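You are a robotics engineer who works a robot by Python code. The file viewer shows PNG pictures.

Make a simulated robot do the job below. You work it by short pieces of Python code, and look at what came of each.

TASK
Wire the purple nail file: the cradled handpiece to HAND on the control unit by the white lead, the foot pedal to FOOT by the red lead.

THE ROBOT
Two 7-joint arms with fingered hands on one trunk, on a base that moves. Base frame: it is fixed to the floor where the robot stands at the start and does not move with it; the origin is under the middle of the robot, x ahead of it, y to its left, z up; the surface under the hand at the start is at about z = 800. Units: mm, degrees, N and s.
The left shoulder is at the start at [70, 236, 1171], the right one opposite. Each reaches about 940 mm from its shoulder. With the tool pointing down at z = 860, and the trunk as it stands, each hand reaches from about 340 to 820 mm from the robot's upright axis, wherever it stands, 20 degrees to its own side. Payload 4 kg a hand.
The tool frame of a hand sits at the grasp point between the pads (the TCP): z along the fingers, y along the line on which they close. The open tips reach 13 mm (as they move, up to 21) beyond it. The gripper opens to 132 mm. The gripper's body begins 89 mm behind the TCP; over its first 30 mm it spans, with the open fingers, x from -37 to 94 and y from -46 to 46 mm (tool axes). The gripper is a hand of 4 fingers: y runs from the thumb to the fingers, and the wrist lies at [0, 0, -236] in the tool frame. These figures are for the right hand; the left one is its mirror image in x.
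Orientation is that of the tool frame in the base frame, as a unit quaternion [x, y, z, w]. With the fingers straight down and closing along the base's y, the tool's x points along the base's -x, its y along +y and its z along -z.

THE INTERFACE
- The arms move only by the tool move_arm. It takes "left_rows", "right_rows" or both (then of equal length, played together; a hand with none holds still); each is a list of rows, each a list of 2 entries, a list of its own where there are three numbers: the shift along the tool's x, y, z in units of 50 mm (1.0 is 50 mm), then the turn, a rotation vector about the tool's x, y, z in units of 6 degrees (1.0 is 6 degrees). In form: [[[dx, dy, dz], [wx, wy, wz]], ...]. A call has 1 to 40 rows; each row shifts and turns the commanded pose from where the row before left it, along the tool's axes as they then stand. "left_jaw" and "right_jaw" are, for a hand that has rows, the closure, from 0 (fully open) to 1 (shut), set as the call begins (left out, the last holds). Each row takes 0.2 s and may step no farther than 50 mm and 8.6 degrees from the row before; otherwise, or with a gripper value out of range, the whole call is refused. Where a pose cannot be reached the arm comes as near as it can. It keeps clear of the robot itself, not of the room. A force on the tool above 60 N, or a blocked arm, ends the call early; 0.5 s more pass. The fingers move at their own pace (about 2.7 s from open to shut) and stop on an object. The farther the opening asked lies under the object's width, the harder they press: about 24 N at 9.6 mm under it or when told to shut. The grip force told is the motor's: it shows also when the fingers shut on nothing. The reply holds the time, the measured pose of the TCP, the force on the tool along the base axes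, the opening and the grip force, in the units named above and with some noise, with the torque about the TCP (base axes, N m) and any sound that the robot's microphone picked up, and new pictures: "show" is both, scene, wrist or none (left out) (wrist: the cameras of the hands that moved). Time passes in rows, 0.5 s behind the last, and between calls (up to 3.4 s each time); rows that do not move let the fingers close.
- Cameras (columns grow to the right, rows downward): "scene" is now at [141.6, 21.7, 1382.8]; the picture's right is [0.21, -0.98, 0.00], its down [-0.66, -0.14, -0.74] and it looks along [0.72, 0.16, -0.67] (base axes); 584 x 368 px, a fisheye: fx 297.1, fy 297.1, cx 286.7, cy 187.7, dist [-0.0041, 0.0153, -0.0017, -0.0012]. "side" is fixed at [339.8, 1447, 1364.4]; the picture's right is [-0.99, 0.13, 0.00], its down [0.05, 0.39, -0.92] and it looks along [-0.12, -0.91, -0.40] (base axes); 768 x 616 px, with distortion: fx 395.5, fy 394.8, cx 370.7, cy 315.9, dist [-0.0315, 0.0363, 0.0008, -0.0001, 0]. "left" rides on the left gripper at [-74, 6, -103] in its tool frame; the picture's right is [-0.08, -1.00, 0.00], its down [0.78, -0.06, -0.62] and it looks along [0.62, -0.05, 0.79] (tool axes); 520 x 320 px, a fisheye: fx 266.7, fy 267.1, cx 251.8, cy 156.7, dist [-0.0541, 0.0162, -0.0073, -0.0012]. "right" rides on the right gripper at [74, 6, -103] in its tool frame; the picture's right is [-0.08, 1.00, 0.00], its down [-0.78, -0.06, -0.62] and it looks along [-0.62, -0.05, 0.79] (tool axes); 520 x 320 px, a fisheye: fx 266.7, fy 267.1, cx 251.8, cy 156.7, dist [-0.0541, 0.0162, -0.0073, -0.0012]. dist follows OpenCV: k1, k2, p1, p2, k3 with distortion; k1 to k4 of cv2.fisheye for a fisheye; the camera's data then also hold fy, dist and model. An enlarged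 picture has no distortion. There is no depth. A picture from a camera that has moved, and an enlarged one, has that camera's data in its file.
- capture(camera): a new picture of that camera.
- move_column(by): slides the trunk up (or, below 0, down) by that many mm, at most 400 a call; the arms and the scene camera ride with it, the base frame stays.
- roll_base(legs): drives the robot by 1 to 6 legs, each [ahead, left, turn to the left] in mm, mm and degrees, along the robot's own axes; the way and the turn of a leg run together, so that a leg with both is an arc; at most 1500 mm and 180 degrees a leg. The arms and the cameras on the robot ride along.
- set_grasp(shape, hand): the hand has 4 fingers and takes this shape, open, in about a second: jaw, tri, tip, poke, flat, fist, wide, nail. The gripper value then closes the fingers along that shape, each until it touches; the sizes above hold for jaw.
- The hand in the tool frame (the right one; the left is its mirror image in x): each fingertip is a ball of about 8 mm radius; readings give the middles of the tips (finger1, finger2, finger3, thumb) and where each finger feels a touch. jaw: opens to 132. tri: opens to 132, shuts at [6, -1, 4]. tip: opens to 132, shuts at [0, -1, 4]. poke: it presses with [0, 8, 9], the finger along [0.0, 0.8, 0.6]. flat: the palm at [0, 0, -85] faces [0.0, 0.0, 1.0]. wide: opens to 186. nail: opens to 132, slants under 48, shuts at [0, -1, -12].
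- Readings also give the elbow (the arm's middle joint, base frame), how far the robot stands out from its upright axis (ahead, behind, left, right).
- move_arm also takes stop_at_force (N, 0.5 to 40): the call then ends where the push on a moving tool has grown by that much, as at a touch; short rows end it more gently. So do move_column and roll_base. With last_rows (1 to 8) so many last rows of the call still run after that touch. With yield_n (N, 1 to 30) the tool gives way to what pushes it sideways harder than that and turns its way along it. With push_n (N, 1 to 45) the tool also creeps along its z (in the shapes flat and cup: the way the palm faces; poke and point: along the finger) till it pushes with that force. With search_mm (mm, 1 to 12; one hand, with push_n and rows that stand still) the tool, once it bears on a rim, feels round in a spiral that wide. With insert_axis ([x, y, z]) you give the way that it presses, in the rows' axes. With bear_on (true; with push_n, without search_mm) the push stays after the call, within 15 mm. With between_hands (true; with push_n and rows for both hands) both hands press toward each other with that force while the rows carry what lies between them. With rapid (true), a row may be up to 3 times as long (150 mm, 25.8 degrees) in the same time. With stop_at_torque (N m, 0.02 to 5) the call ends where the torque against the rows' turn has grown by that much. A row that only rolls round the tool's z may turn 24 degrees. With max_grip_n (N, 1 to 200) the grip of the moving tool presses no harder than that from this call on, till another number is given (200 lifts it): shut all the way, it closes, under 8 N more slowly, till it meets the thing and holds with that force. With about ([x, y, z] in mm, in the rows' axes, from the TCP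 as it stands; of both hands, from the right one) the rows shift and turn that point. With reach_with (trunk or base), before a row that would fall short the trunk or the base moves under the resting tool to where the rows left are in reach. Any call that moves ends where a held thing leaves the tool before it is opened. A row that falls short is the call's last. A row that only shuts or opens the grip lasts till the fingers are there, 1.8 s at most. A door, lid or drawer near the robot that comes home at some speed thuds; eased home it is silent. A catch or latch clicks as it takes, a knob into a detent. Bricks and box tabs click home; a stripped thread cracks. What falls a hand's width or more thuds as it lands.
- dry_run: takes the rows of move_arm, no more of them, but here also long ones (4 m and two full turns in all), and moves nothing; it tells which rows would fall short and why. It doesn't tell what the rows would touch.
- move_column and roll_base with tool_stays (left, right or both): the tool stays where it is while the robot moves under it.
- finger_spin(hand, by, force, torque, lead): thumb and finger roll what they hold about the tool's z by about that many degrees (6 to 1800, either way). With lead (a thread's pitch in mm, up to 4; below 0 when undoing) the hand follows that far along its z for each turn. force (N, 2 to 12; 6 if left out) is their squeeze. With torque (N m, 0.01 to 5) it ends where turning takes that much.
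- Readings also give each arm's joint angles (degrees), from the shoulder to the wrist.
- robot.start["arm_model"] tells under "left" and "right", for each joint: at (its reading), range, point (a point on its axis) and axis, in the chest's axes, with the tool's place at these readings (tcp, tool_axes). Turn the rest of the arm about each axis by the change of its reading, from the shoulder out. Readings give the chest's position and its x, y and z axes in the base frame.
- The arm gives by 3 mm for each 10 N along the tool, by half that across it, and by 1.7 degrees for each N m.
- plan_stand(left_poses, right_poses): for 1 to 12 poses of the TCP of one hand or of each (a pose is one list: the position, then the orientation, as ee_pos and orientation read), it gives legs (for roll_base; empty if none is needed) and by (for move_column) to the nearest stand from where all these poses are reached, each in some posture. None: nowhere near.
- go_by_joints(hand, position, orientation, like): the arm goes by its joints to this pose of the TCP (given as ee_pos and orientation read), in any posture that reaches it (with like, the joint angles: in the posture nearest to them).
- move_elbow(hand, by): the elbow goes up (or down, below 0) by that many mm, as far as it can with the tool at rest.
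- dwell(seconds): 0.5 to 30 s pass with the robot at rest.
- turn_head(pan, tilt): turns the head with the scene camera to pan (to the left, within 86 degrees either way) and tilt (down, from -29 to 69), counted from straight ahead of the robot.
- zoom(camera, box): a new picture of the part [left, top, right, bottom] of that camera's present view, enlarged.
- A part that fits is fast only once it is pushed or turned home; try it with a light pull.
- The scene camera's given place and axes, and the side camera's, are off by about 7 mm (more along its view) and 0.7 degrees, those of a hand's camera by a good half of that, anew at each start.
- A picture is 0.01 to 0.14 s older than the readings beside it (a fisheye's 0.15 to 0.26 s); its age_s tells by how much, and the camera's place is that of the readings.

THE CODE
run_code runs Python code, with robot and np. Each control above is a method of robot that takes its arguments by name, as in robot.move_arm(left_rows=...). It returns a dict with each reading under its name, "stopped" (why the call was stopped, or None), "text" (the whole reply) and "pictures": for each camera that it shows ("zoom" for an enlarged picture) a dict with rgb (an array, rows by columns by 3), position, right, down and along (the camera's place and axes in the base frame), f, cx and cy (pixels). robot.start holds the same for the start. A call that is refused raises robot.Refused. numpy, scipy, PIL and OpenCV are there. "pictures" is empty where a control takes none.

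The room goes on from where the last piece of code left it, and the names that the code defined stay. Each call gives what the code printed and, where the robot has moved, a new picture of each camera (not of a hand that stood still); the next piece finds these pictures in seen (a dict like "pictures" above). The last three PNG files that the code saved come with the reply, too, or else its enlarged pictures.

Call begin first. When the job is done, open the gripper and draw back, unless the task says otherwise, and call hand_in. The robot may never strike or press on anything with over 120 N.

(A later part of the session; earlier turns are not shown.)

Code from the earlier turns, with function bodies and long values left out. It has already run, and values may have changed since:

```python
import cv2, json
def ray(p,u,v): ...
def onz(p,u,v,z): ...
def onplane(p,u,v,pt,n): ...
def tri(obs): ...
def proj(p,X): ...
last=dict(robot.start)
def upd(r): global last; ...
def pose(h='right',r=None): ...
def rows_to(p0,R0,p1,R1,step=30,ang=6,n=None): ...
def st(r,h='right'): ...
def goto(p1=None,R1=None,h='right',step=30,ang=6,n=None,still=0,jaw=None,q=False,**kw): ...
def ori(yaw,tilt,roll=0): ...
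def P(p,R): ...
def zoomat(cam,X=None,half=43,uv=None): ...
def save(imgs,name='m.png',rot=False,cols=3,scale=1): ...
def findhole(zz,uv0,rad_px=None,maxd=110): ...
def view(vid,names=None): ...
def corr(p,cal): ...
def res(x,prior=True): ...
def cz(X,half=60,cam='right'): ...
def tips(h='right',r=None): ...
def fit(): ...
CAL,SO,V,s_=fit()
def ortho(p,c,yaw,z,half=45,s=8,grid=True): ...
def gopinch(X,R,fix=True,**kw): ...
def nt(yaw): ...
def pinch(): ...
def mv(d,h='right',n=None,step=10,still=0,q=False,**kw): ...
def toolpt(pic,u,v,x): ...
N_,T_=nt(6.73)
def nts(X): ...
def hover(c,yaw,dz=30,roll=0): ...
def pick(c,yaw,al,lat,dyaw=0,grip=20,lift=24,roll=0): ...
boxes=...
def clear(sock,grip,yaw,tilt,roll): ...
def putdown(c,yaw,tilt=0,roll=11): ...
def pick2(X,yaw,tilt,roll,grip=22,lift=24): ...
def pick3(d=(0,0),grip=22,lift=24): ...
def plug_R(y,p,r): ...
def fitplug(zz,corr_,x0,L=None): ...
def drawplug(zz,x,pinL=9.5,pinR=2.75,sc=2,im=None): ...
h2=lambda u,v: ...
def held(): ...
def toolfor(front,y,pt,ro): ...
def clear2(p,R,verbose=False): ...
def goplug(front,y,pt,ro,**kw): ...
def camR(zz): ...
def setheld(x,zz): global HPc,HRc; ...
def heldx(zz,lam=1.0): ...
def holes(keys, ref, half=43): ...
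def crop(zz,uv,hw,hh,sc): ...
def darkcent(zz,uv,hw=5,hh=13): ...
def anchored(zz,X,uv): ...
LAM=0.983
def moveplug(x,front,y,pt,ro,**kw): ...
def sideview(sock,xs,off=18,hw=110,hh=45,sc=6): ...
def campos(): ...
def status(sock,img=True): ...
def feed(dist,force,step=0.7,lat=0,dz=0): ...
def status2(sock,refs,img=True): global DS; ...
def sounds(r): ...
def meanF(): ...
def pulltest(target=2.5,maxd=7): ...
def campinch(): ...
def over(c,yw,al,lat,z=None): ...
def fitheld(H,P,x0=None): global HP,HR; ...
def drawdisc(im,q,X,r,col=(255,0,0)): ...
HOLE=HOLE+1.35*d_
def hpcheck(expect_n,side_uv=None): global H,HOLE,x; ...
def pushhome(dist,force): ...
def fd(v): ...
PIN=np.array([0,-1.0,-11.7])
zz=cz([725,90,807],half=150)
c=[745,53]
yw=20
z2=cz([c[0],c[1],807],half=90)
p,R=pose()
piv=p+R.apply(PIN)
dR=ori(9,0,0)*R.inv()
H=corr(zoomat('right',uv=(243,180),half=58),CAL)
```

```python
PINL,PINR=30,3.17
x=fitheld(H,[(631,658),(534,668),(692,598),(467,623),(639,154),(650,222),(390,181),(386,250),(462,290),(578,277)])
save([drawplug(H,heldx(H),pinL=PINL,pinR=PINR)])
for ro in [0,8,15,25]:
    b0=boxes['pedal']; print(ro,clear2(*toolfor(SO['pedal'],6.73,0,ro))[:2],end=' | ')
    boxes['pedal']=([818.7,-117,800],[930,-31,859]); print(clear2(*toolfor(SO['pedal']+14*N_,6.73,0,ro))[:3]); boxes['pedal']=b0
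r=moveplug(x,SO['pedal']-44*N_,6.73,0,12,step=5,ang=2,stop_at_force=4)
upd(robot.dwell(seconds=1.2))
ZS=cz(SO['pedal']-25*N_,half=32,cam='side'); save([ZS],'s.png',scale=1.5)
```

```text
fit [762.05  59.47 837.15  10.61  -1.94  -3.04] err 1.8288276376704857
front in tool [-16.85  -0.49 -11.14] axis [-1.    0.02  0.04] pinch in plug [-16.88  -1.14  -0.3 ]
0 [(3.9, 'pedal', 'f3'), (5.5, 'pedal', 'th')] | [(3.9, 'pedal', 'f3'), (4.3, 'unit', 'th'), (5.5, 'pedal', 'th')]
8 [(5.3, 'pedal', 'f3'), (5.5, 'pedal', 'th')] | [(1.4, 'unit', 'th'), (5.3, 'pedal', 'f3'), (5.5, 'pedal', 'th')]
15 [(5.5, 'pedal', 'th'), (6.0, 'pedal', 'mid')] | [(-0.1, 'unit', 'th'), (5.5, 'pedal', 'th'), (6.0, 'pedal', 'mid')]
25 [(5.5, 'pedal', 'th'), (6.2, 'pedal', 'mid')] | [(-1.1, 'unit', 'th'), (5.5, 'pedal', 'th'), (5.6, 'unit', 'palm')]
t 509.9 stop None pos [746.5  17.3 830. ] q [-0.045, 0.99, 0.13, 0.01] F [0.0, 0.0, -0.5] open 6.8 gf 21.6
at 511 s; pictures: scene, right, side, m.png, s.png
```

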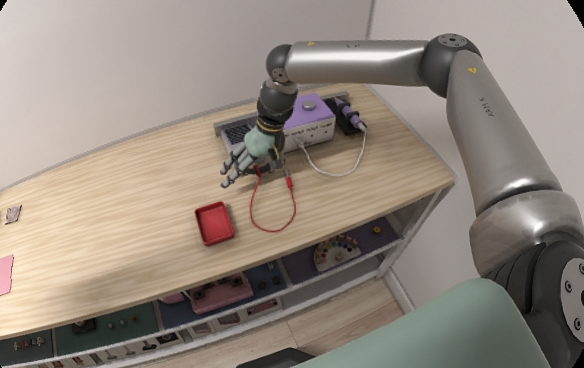

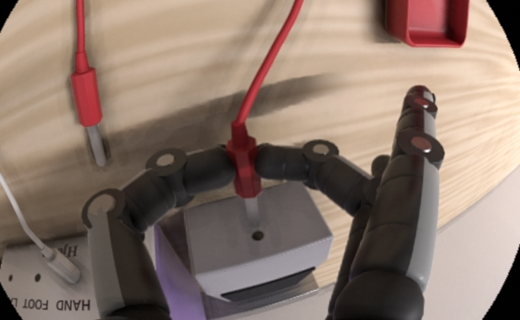

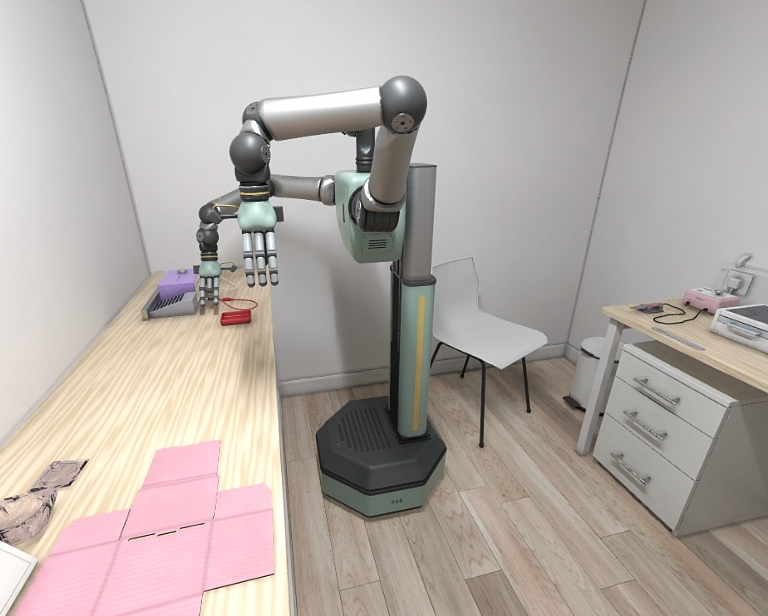

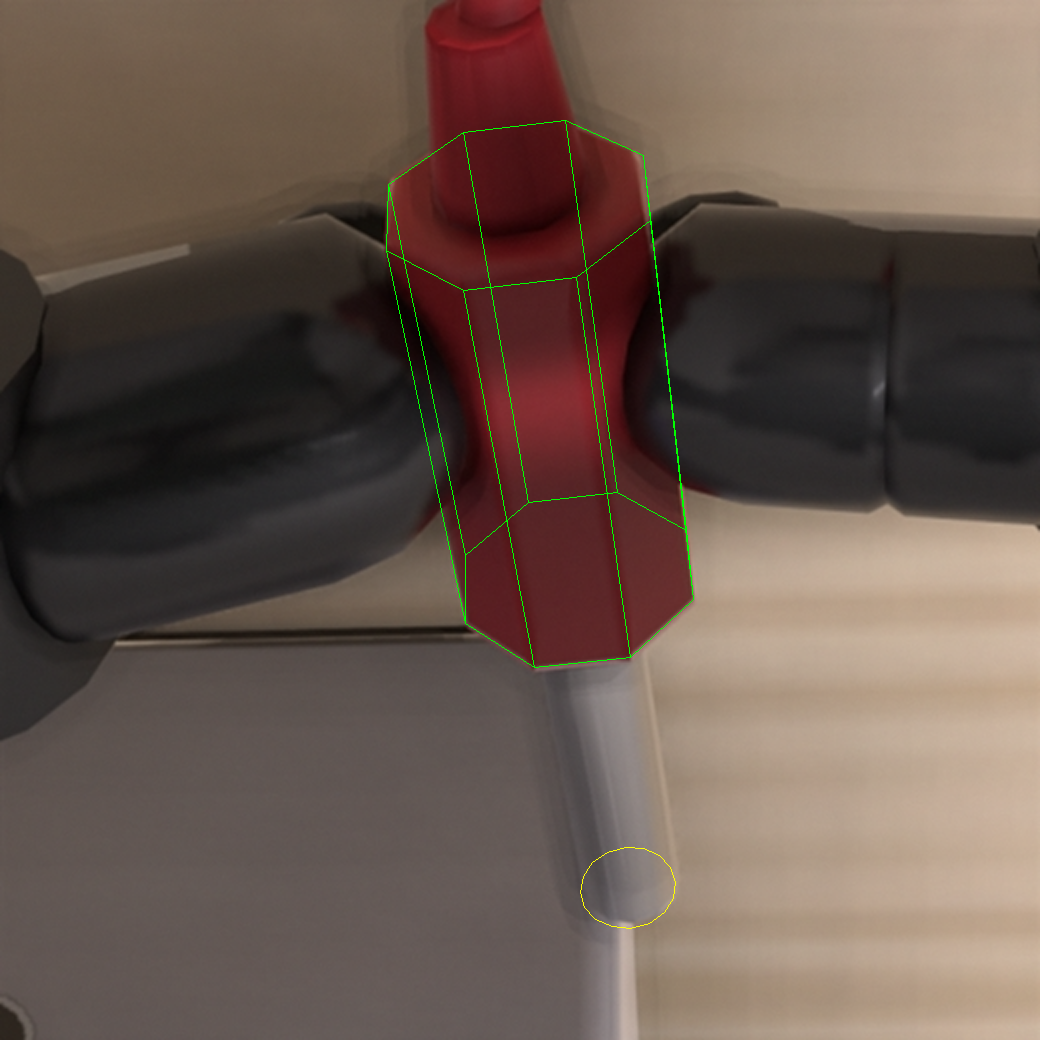

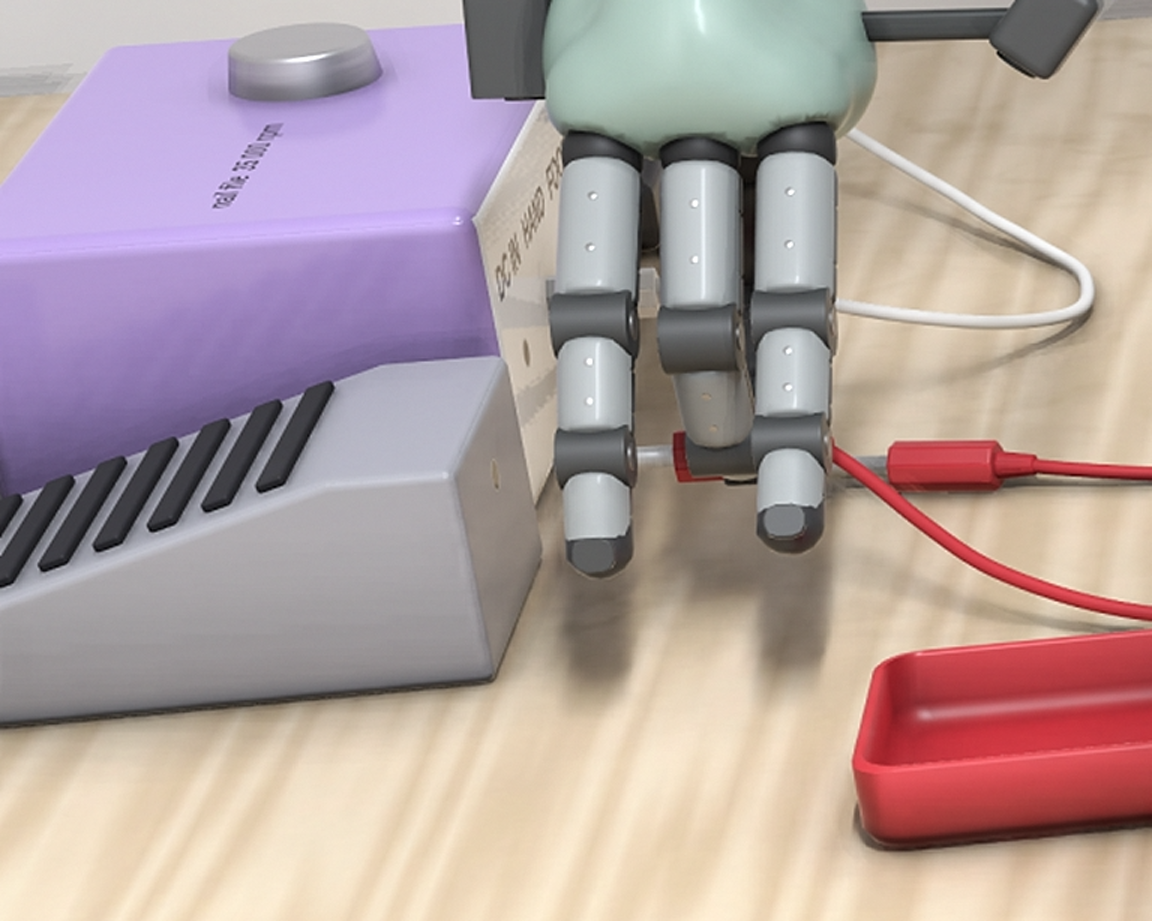

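```python
x=heldx(campos(),LAM)
r=moveplug(x,x[:3],6.73,0,3,step=5,ang=2,still=1)
upd(robot.dwell(seconds=1.2))
def check(sock,expect_n=None,side_uv=None,off=22):
    global x,H,HOLE,ZS
    H=corr(zoomat('right',uv=(247,205),half=48),CAL); x=heldx(H,LAM)
    g_=SO[sock] if expect_n is None else x[:3]+expect_n*N_
    h_=findhole(H,proj(H,g_),rad_px=H['f']*3.8/((g_-H['position'])@H['along'])); print(h_)
    if h_:
        HOLE=onplane(H,h_[1],h_[2],g_,N_); print('plug-hole',nts(x[:3]-HOLE),x[3:],'tip',nts(x[:3]+plug_R(*x[3:]).apply([27,0,0])-HOLE))
    else: HOLE=g_
    save([drawplug(H,heldx(H),pinL=PINL,pinR=PINR)])
    ZS=cz(SO[sock]-25*N_,half=32,cam='side')
    uv=darkcent(ZS,side_uv); print('side hole',uv)
    q=anchored(ZS,HOLE,uv)
    cq=crop(q,proj(q,HOLE-off*N_),110,45,6)
    im=drawplug(cq,x,sc=1,pinL=PINL,pinR=PINR); drawdisc(im,cq,HOLE,3.8)
    a_=proj(cq,HOLE); b_=proj(cq,HOLE-70*N_); cv2.line(im,tuple(a_.astype(int).tolist()),tuple(b_.astype(int).tolist()),(0,0,255),1)
    save([cq['rgb'],im],'s.png',cols=1)
check('pedal',None,(495/1.5,474/1.5),off=30)
zp=corr(zoomat('right',uv=(255,235),half=84),CAL); save([ortho(zp,HOLE,6.73,859,half=60,s=6)],'o.png')
```

```text
t 512.7 stop None pos [749.4  16.1 830.3] q [-0.048, 0.997, 0.052, 0.014] F [-1.2, -0.1, -0.2] open 6.9 gf 22.3
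(np.float64(2.604944831277604), np.float64(317.6115326251897), np.float64(409.8182852807284), np.float64(31.36047631668721), np.float64(26.7774031453001))
plug-hole [-42.96  -0.56   0.73] [ 6.66 -0.04  3.2 ] tip [-15.96  -0.59   0.71]
side hole [330.63 323.61]
at 514 s; pictures: scene, right, side, m.png, s.png, o.png
```

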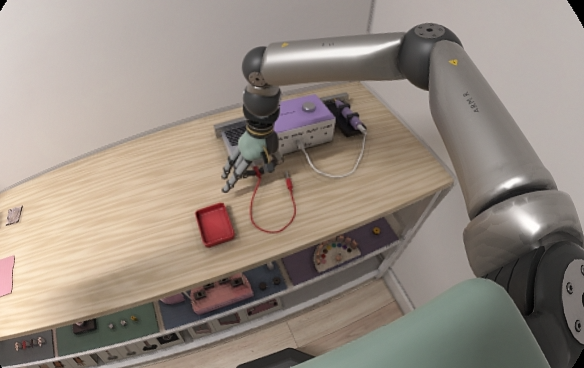

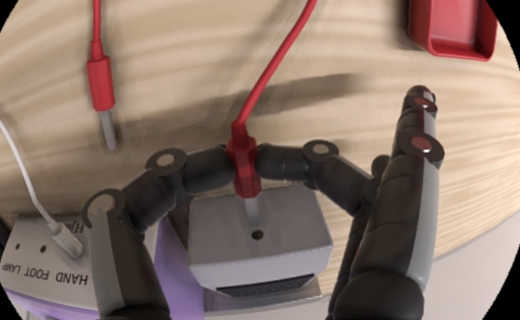

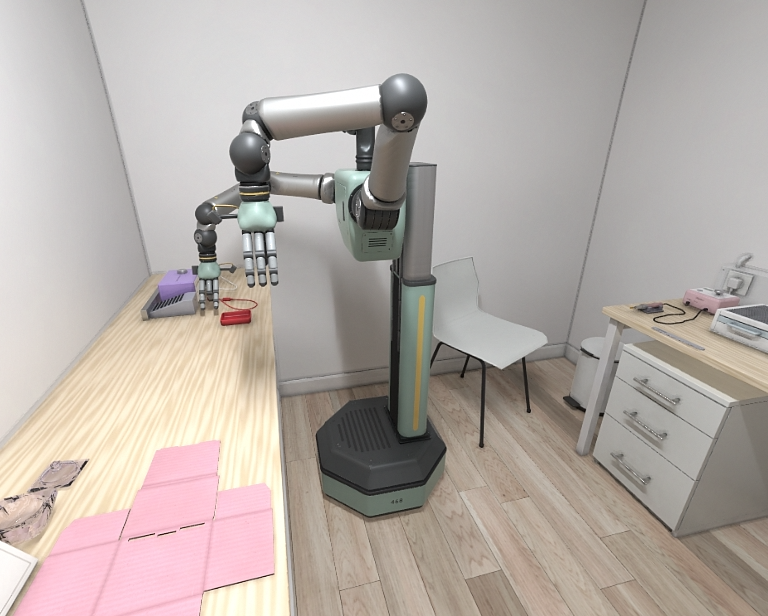

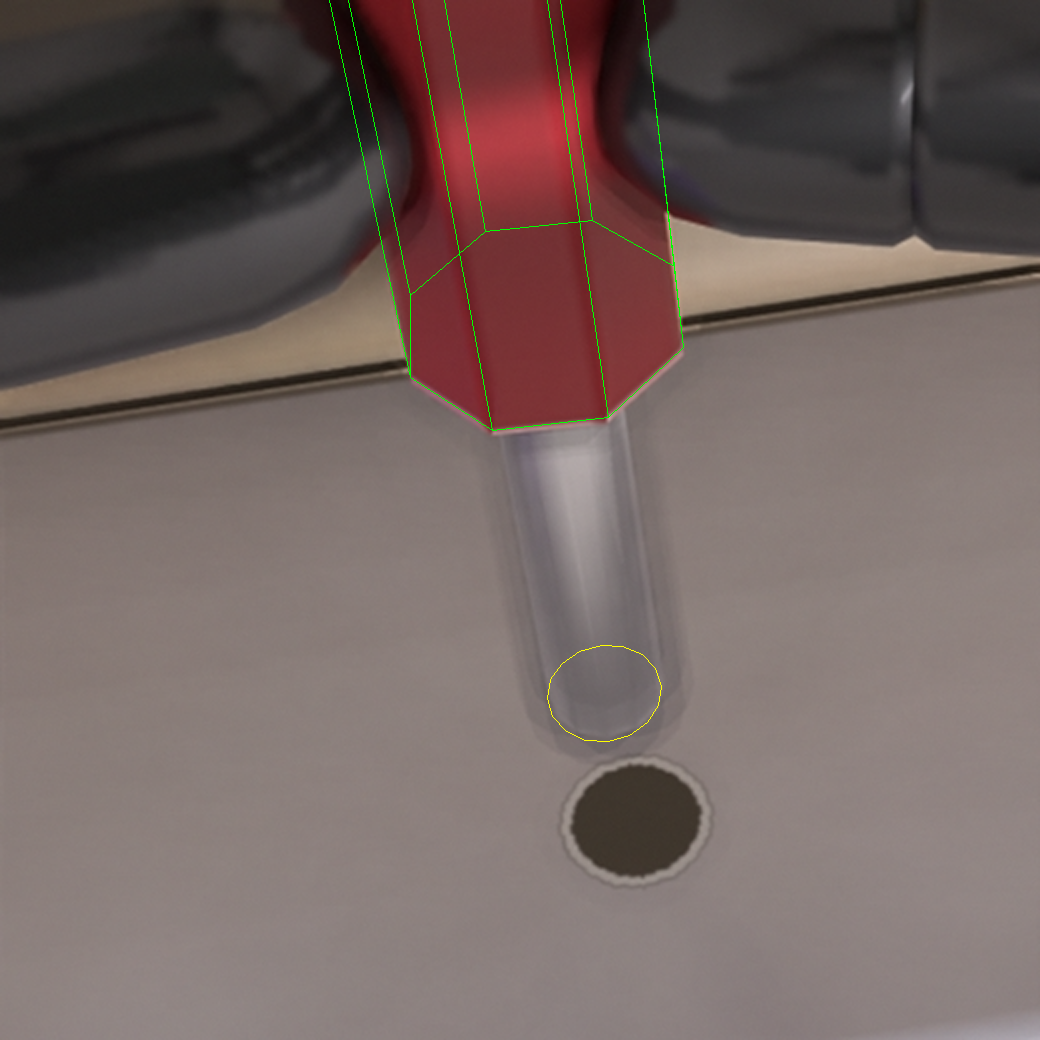

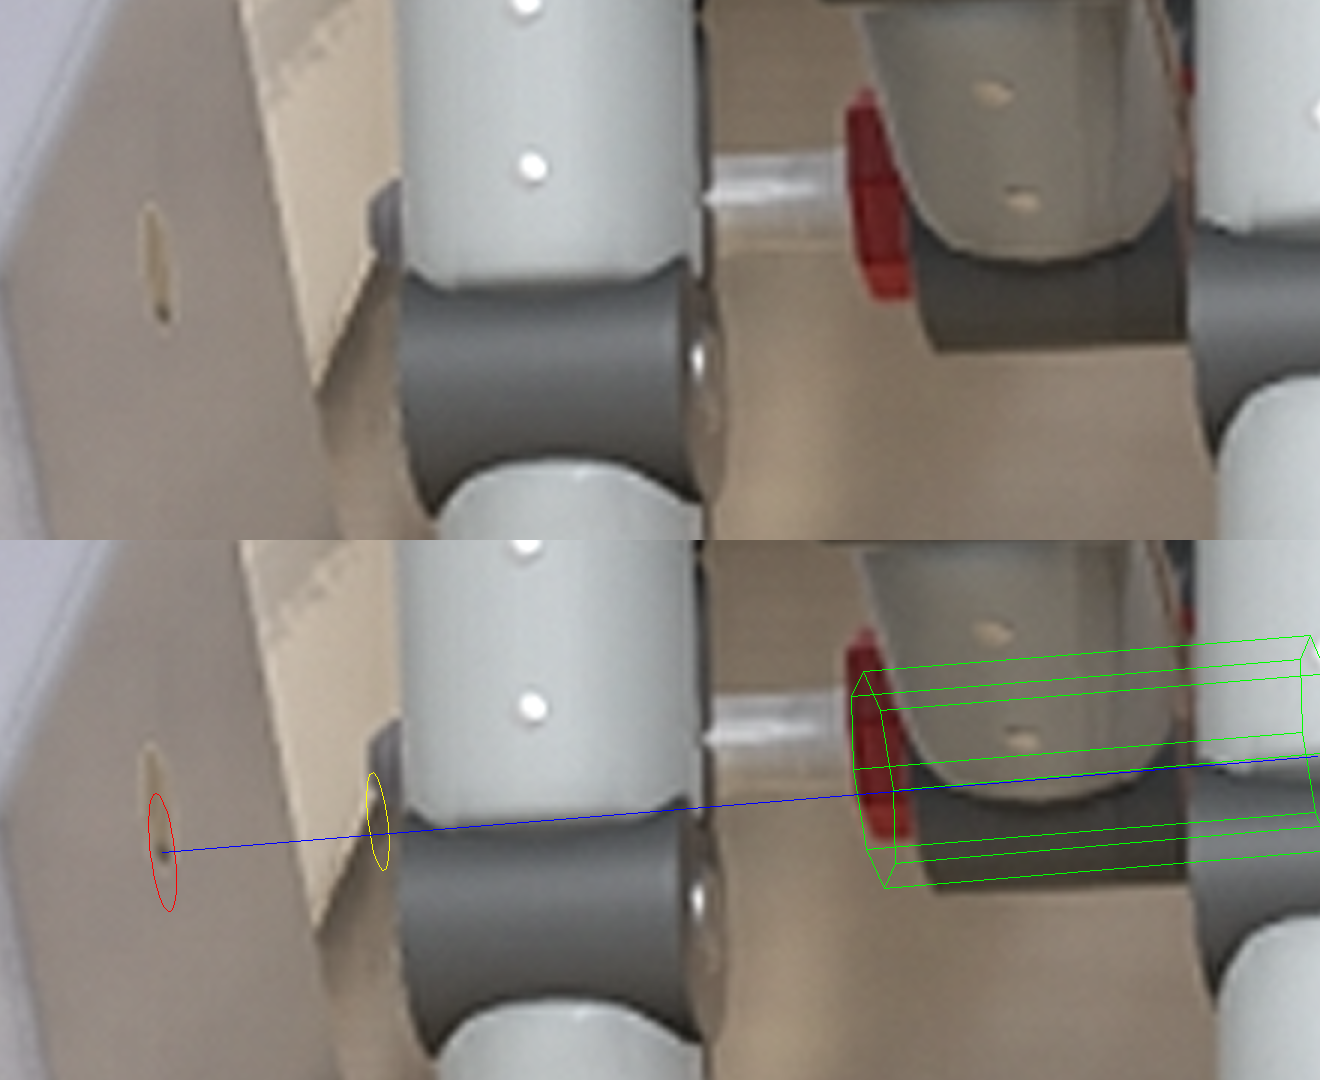

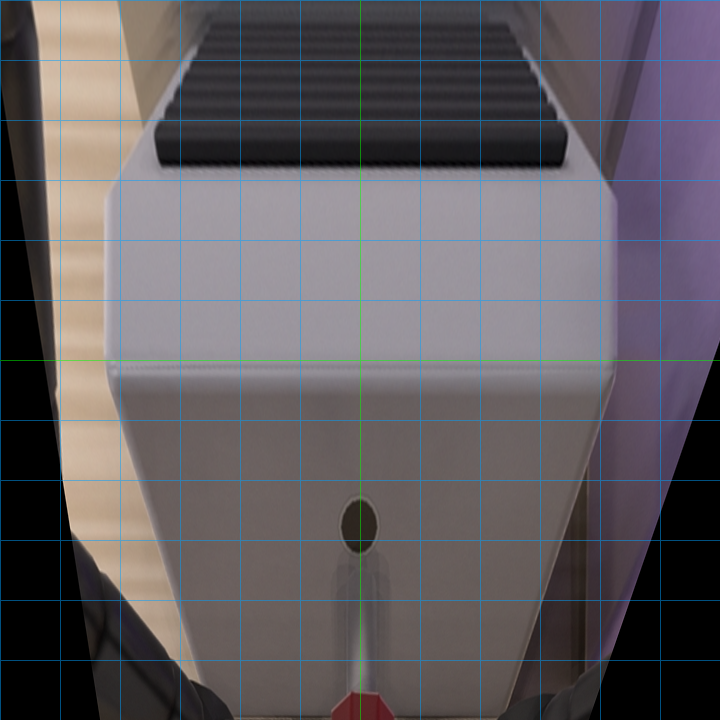

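```python
# correct the held pitch by +1.1 deg (seen from the side)
xu=heldx(H); xu[4]+=1.1; setheld(xu,H); x=heldx(H,LAM)
SIDEUV=np.array([330.63-5/6,323.61-44/6])
r=moveplug(x,HOLE-35*N_+[0,0,-0.1],6.73,0,3,step=2,ang=0.5,stop_at_force=3)
upd(robot.dwell(seconds=1.2))
_dc=darkcent
darkcent=lambda zz,uv,**k: np.array(uv)
check('pedal',35,SIDEUV,off=25)
```

```text
t 515.2 stop None pos [755.9  16.6 829.4] q [-0.047, 0.998, 0.05, 0.003] F [0.4, 0.7, 0.3] open 6.9 gf 22.3
None
side hole [329.8  316.28]
at 516 s; pictures: scene, right, side, m.png, s.png
```

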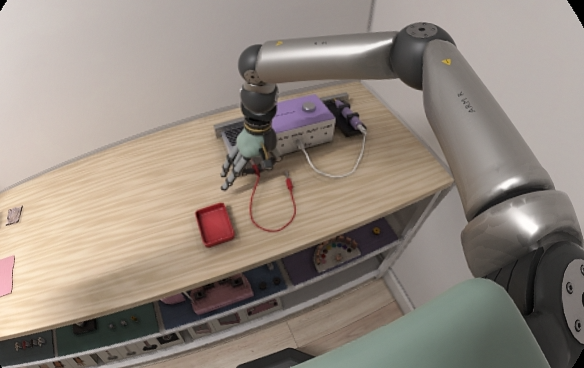

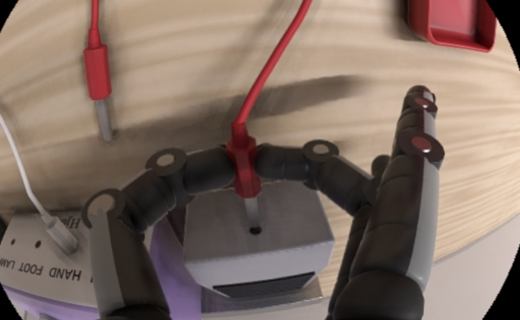

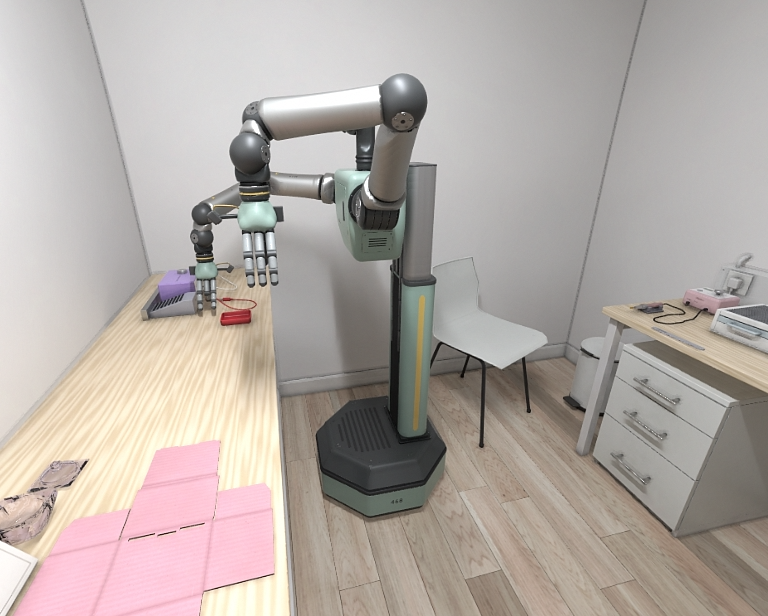

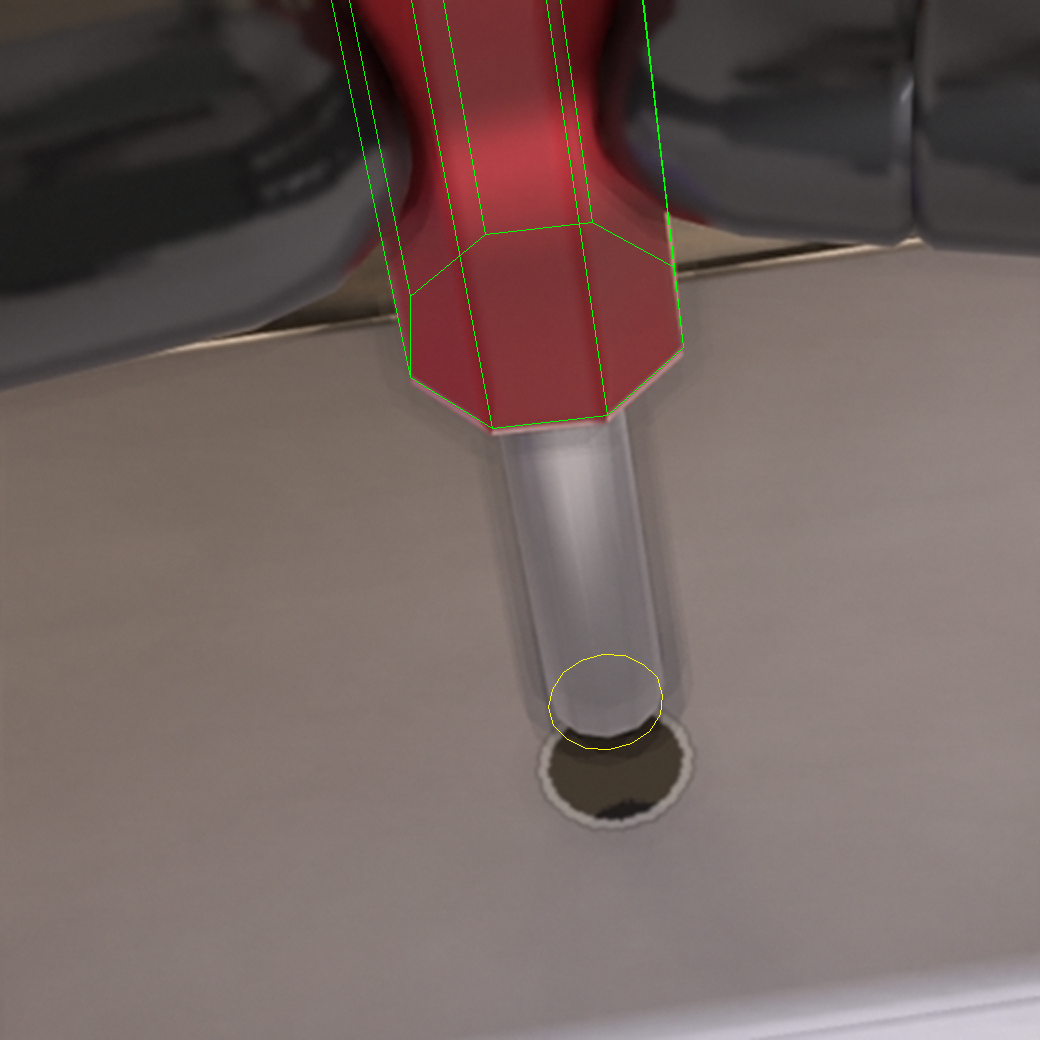

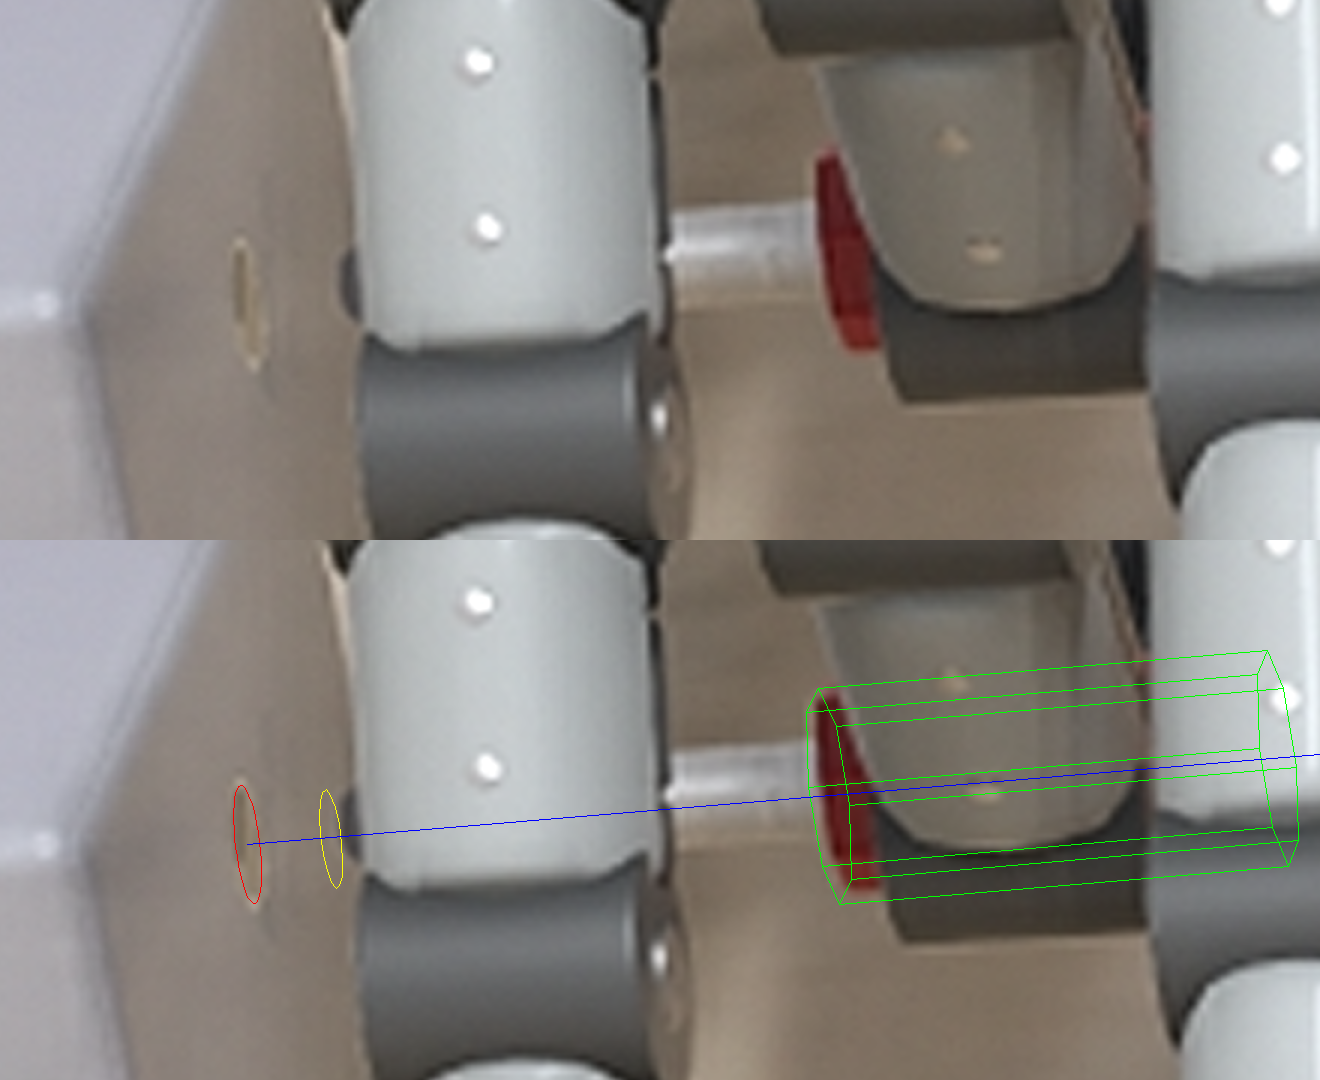

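```python
mv([0,0,-0.45],n=1,still=1,q=True)
r=feed(24,3.5,step=0.7); print(sounds(r),meanF(),last['right_torque'],last.get('right_touch'))
def look(sock):
    H=corr(zoomat('right',uv=(247,195),half=60),CAL)
    save([drawplug(H,heldx(H),pinL=PINL,pinR=PINR)])
    ZS=cz(SO[sock]-25*N_,half=32,cam='side'); save([crop(ZS,proj(ZS,SO[sock]-0*N_)+[0,10],160,90,4)],'s.png')
look('pedal')
```

```text
t 522.9 stop stopped in row 28 (right hand): the force on the tool changed by as much as was asked; the commanded pose now lies on the row's line, as far along as the tool got pos [771.7  18.7 831.7] q [-0.047, 0.998, 0.049, 0.005] F [0.3, 0.9, -0.7] open 7.1 gf 22.3
{} [-0.34  0.24 -0.35] [-0.04, 0.01, 0.01] [None, [0.2, 5.5, -12.1], None, [-0.5, -7.2, -13.5]]
at 524 s; pictures: scene, right, side, m.png, s.png
```

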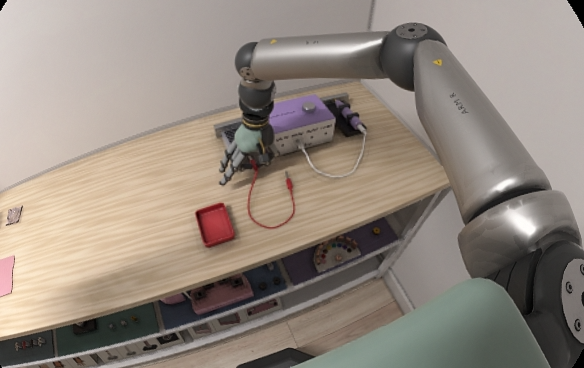

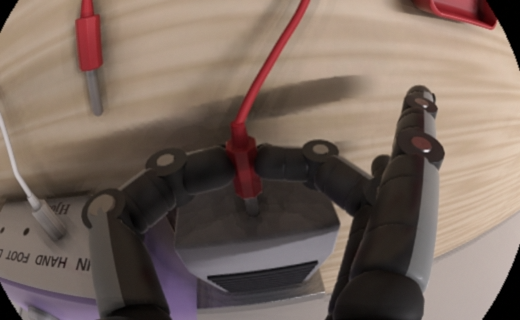

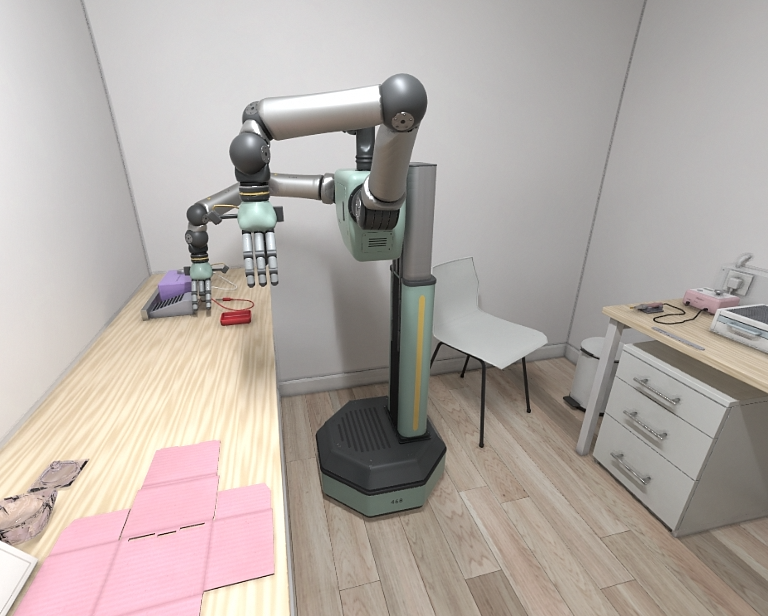

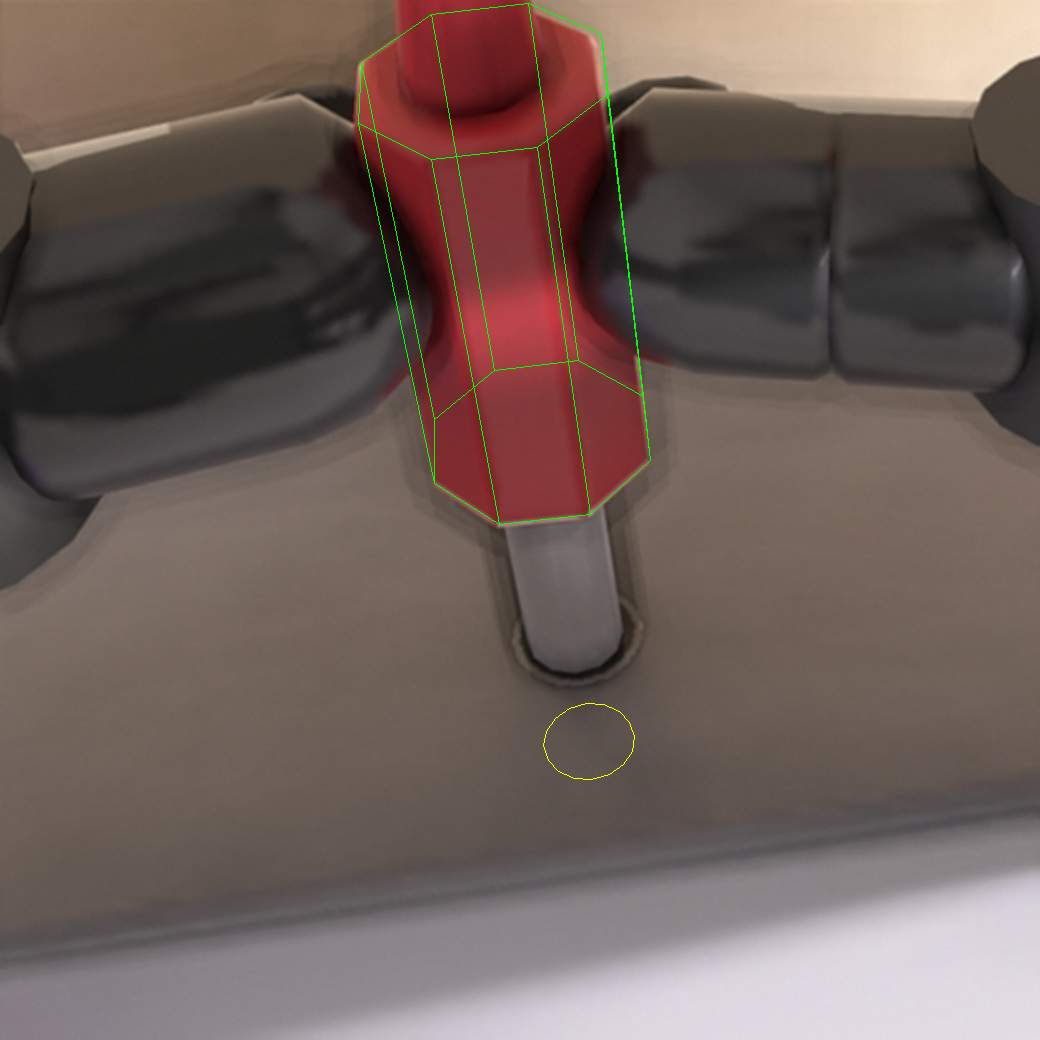

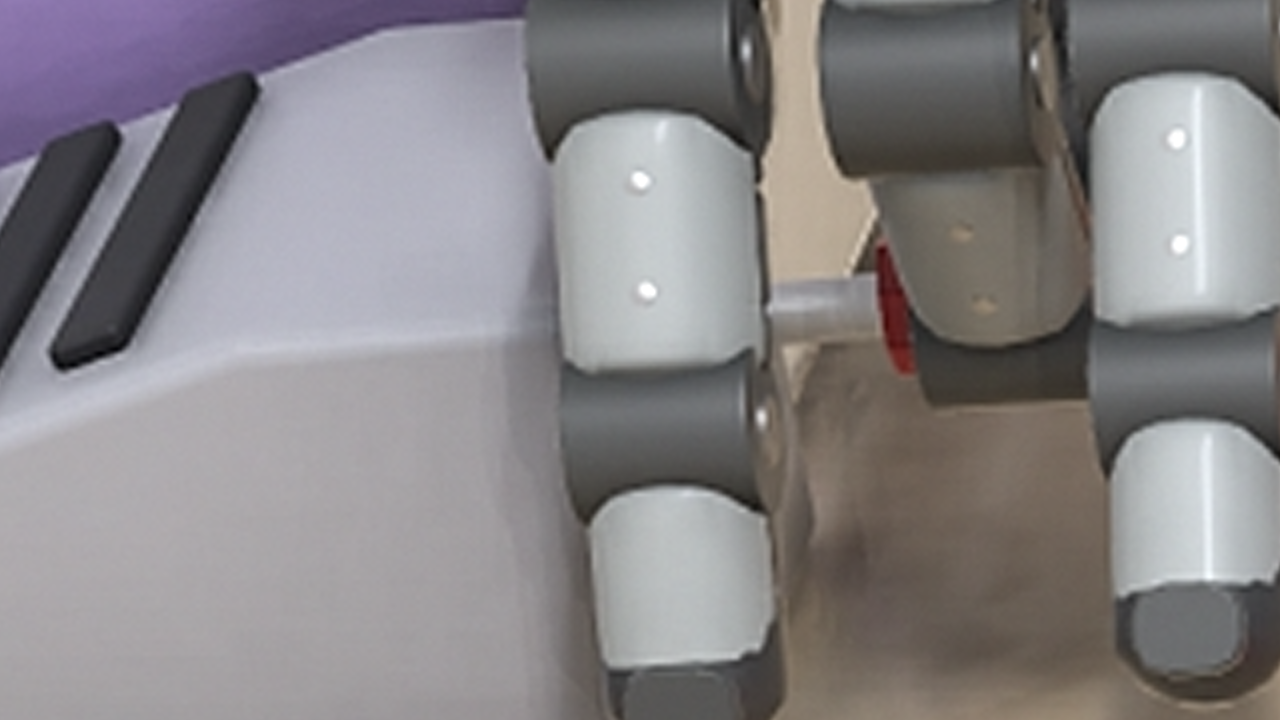

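```python
r=feed(19,12,step=0.6); print(sounds(r),meanF(),last['right_torque'],last.get('right_touch'))
look('pedal')
```

```text
t 529.3 stop stopped in row 26 (right hand): the force on the tool changed by as much as was asked; the commanded pose now lies on the row's line, as far along as the tool got pos [781.4  20.5 830. ] q [-0.047, 0.998, 0.05, 0.005] F [-4.2, -0.1, 0.0] open 7.2 gf 22.4
{} [-3.74 -0.09  0.47] [-0.04, -0.06, 0.0] [None, [-0.1, 4.8, -12.2], None, [0.8, -8.0, -13.7]]
at 530 s; pictures: scene, right, side, m.png, s.png
```

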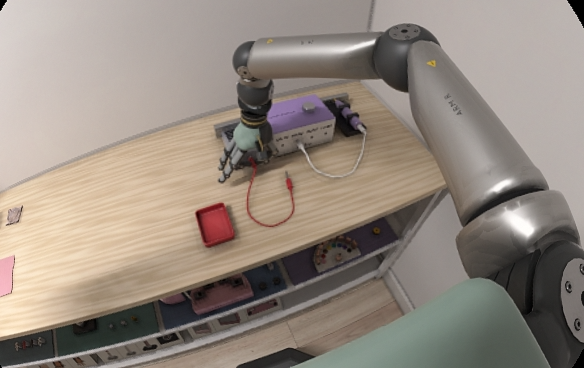

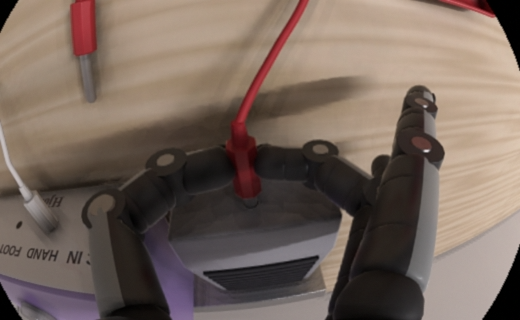

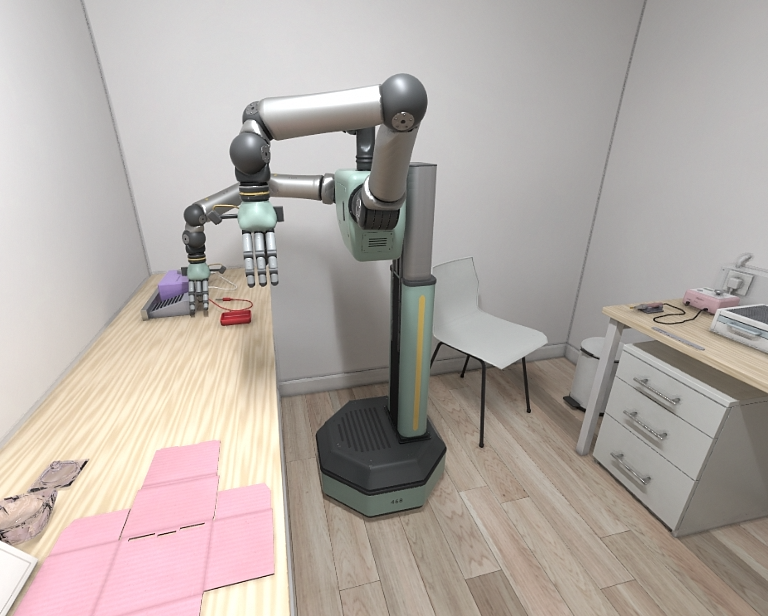

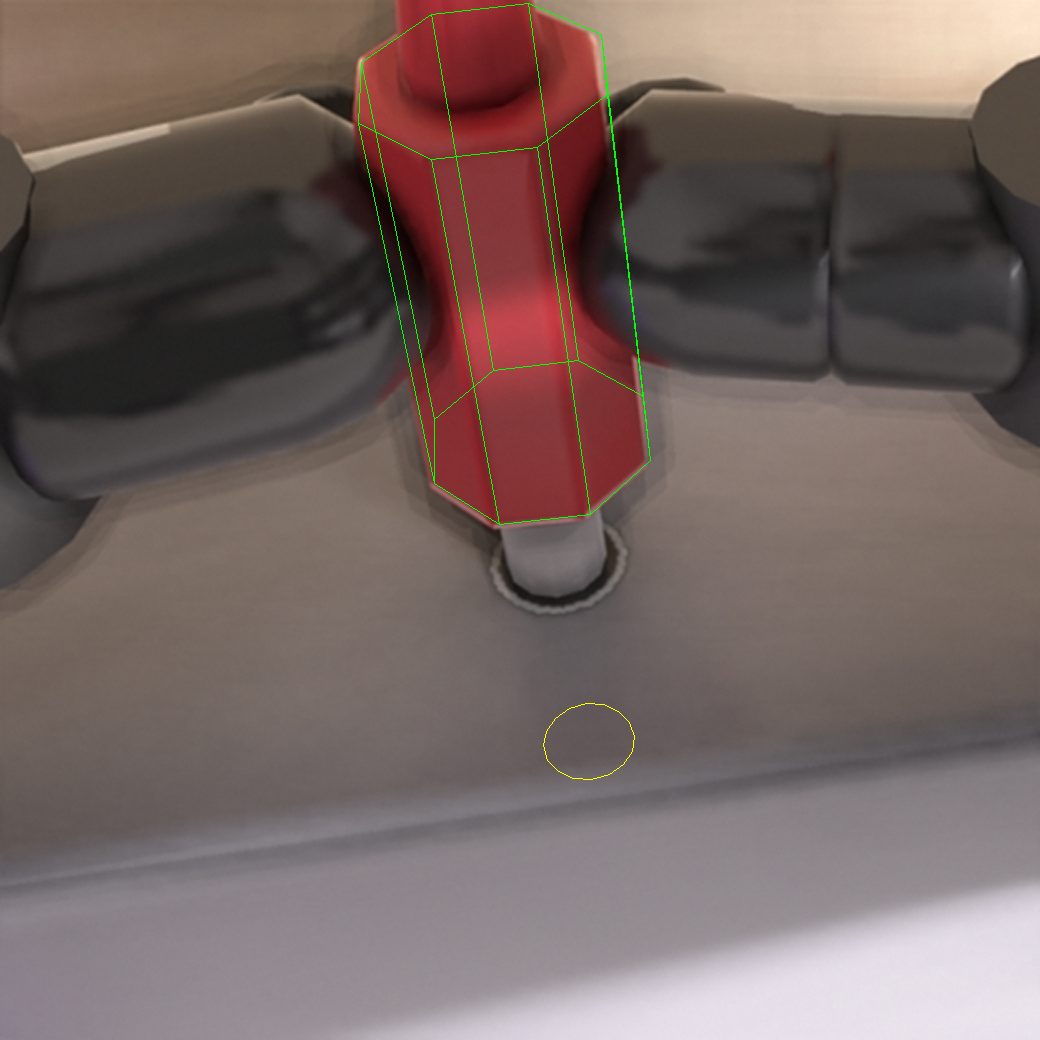

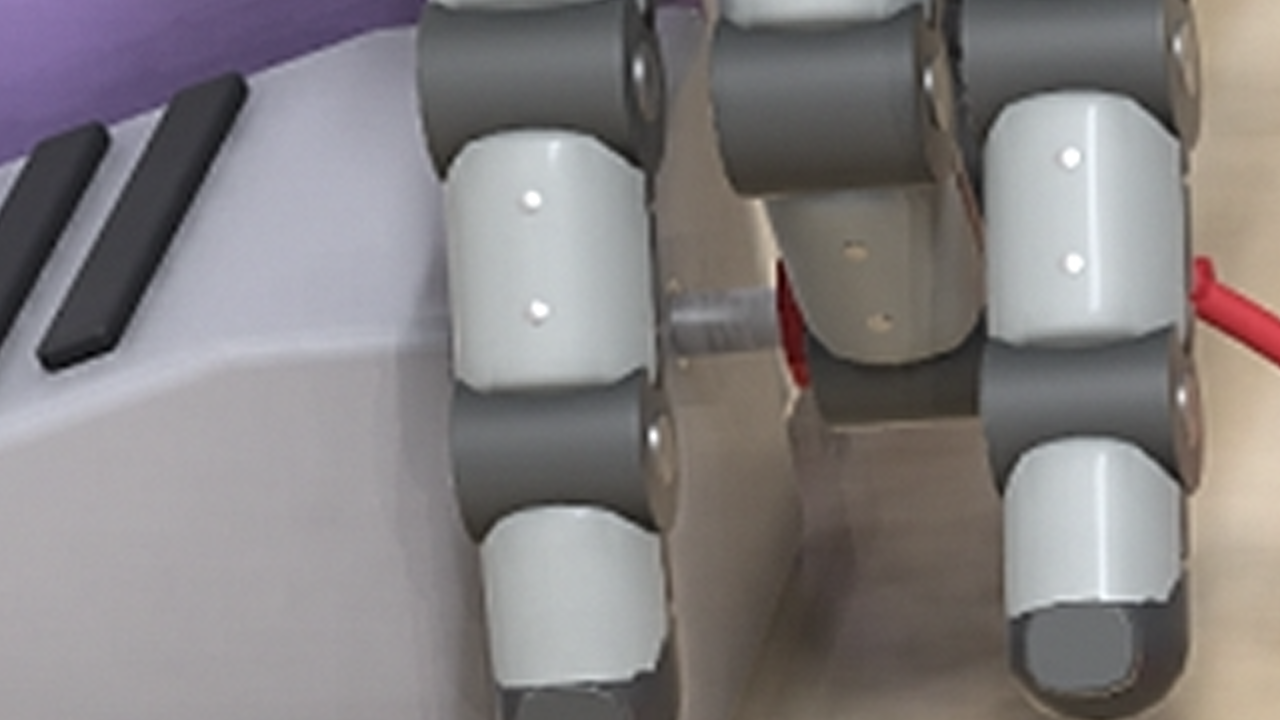

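```python
r=feed(20,19,step=0.55); print(sounds(r),meanF(),last['right_torque'],last.get('right_touch'))
look('pedal')
```

```text
t 537.5 stop None pos [793.6  21.5 829.1] q [-0.049, 0.998, 0.049, 0.002] F [-20.6, -0.8, 0.5] open 7.4 gf 21.8
['heard: snap']
{'heard': 'snap'} [-20.36   1.26   1.07] [-0.01, -0.25, -0.04] [None, [-0.3, 5.9, -11.6], None, [0.4, -7.2, -12.7]]
at 538 s; pictures: scene, right, side, m.png, s.png
```

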